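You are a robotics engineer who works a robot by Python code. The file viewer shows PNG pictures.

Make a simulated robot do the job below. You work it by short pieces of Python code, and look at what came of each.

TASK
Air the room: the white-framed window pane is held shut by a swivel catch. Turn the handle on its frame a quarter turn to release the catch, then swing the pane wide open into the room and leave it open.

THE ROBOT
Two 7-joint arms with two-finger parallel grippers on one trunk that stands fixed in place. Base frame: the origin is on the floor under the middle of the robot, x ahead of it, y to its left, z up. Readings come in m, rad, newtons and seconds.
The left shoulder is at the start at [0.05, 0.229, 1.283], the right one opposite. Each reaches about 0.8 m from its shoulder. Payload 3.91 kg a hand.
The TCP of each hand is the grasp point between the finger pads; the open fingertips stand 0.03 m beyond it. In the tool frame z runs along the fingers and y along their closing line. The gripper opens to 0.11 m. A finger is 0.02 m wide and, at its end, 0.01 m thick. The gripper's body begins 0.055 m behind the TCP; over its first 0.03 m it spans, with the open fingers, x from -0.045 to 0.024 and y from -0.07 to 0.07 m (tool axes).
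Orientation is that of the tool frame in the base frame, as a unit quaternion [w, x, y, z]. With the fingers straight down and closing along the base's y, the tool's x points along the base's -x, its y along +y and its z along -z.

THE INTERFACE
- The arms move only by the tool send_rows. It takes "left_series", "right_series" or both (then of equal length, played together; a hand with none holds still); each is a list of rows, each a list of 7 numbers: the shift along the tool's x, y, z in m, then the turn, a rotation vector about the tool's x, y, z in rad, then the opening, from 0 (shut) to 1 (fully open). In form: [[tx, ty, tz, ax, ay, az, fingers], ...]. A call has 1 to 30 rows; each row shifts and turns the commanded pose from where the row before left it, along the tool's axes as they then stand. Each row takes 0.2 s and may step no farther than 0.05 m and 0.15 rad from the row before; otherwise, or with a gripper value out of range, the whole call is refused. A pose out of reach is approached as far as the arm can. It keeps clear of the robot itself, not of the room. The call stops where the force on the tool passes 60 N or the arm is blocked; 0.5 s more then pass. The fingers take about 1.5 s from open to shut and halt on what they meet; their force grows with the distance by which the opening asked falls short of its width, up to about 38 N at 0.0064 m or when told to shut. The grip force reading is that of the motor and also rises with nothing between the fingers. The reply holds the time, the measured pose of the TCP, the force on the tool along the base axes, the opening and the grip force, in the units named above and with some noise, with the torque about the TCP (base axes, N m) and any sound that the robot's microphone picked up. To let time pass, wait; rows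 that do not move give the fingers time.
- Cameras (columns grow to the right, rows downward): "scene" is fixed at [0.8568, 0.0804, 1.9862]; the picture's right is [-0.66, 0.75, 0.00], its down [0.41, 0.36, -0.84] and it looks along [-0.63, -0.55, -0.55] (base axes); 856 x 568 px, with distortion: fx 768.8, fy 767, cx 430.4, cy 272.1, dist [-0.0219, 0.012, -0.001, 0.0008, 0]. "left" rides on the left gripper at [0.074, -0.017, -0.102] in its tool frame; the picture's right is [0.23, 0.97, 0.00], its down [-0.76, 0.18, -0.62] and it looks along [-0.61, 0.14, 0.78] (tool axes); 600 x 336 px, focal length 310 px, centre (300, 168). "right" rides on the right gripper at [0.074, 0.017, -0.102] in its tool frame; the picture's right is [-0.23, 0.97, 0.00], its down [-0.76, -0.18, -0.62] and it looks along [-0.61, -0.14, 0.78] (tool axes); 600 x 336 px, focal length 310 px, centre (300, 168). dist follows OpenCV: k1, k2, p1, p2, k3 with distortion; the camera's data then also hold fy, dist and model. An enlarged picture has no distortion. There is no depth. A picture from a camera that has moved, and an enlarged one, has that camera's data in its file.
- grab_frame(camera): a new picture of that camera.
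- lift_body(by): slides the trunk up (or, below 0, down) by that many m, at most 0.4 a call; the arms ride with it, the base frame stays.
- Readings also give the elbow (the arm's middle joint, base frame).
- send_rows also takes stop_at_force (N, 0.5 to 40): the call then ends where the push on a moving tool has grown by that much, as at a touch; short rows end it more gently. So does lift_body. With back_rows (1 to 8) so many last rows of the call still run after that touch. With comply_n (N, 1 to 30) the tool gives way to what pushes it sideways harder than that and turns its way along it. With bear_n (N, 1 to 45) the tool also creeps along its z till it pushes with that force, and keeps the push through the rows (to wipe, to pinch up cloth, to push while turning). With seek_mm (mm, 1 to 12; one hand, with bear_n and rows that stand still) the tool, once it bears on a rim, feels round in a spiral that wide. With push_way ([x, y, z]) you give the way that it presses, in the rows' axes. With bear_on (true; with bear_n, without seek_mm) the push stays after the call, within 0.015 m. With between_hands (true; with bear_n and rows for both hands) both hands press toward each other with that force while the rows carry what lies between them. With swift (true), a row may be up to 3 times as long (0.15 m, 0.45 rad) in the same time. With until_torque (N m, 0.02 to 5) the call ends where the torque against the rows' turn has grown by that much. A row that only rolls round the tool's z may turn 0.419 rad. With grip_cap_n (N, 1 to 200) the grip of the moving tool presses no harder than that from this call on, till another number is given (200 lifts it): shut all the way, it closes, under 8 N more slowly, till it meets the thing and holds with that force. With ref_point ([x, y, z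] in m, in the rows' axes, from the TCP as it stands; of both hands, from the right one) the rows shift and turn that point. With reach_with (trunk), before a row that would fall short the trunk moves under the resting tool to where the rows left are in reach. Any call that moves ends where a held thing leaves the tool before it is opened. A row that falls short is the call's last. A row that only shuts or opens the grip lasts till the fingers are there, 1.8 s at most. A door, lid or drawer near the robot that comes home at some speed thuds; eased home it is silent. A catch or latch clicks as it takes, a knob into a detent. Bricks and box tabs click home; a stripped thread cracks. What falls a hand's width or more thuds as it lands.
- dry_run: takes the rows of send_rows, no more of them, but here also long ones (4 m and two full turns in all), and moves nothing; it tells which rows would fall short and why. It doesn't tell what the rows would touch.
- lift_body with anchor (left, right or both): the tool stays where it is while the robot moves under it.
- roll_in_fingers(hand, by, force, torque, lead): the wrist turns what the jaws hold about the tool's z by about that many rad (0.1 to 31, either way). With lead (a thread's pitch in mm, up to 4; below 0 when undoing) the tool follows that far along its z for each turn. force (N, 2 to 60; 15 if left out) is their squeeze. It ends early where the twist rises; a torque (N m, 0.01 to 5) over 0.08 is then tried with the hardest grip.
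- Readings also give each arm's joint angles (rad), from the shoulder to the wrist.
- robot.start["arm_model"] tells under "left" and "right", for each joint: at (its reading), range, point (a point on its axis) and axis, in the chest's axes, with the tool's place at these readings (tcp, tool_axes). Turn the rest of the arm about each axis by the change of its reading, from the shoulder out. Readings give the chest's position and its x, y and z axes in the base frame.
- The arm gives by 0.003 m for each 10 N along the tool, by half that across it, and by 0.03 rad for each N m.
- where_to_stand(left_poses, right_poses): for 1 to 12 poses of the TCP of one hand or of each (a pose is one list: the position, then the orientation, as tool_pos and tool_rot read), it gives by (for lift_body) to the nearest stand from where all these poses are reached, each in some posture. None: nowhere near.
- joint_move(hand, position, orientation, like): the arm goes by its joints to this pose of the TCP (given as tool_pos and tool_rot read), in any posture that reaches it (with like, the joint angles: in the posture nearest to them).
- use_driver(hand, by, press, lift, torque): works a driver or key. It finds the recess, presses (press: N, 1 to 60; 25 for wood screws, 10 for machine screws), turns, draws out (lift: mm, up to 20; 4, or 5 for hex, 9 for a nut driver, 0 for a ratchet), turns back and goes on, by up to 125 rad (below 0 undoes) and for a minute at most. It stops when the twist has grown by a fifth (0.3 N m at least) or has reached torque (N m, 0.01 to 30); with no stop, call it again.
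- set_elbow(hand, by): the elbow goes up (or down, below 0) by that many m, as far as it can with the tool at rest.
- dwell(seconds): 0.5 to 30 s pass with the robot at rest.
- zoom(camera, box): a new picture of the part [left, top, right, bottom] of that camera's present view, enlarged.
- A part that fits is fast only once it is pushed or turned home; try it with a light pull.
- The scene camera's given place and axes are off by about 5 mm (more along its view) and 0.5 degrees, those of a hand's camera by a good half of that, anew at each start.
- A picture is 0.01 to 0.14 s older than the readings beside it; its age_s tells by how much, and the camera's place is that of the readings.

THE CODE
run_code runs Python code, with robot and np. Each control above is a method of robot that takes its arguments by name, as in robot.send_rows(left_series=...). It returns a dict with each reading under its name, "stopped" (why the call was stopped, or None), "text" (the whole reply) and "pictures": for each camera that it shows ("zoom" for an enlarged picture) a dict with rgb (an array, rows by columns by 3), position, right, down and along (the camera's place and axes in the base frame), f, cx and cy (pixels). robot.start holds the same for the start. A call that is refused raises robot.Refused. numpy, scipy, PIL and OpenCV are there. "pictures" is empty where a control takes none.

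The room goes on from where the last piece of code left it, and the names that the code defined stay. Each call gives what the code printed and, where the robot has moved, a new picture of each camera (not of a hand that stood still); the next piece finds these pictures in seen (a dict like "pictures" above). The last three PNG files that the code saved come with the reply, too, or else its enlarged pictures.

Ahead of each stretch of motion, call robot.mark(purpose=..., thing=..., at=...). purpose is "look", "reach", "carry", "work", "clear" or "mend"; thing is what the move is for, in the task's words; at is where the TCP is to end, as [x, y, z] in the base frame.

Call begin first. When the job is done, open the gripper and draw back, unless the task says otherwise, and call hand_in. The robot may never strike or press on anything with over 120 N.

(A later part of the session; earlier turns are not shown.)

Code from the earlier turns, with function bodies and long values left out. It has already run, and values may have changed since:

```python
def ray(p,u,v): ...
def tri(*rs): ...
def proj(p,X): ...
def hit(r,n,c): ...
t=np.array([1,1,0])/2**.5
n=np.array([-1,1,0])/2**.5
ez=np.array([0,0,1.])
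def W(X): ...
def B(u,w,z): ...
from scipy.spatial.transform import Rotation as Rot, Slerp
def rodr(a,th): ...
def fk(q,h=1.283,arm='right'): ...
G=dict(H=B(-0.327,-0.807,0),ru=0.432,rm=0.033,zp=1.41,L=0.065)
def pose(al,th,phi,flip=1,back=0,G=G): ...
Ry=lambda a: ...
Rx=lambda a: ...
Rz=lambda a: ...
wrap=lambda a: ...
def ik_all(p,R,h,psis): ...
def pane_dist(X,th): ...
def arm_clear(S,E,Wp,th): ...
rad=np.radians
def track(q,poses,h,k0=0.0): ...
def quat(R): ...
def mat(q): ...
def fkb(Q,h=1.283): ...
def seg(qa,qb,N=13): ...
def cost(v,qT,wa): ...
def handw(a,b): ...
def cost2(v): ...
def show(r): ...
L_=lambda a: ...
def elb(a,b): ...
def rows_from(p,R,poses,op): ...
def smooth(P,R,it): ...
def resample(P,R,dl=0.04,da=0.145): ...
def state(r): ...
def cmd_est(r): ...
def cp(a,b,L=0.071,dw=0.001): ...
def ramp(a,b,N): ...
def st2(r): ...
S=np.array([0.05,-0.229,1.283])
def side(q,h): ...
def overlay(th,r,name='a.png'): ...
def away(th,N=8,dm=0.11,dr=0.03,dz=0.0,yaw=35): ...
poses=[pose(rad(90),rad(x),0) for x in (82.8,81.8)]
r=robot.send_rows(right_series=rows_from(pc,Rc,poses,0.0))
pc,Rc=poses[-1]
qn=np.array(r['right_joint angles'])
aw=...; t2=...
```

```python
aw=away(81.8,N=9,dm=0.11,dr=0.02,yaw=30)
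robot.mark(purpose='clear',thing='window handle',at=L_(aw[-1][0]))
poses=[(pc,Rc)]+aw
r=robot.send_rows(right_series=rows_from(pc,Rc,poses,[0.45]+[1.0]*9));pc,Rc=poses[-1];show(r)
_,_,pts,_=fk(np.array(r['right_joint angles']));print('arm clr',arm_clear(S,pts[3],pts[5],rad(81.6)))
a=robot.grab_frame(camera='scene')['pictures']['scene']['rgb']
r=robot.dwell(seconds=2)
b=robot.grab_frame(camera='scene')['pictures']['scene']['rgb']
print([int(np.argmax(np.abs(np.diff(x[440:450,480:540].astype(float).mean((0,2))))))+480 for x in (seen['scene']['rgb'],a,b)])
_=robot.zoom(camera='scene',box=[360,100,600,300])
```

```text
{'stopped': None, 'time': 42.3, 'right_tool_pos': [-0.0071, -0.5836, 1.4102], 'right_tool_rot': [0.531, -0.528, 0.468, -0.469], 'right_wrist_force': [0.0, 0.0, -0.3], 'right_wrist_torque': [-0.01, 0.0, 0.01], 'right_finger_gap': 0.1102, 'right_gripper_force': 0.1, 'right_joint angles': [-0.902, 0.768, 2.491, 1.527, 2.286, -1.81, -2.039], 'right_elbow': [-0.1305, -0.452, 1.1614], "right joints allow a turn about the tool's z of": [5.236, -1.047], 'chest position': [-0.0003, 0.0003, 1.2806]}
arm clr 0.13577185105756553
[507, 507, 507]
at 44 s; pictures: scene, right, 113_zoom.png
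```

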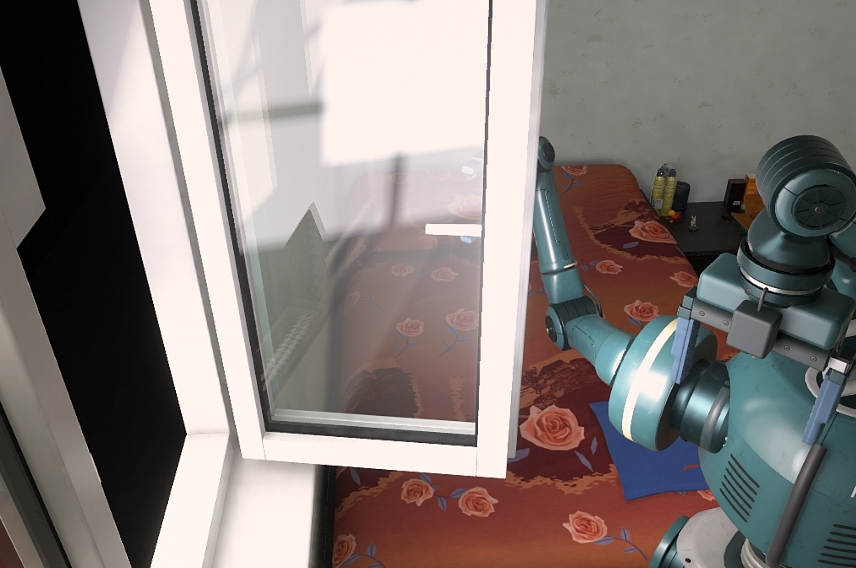

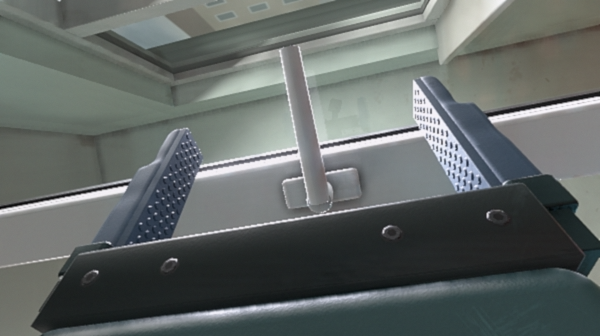

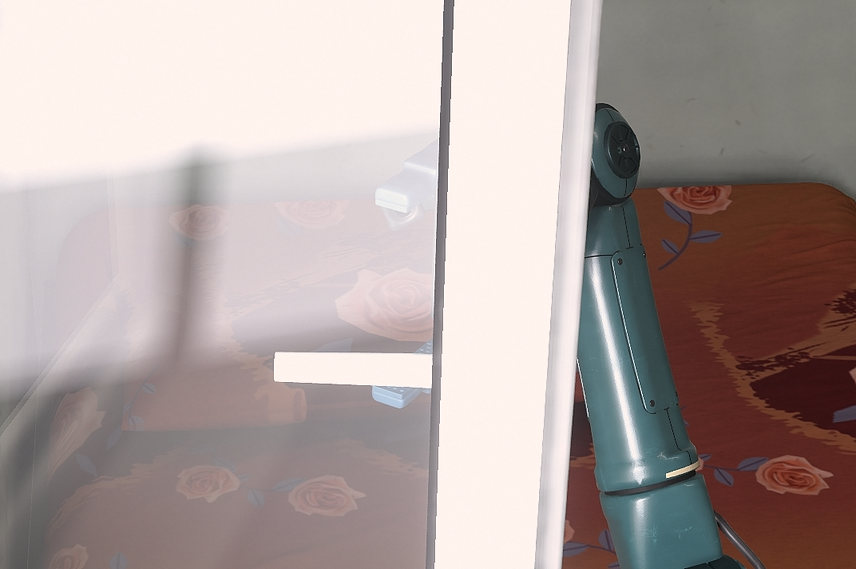

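Request:
hand_in()

```text
Handed in.
```

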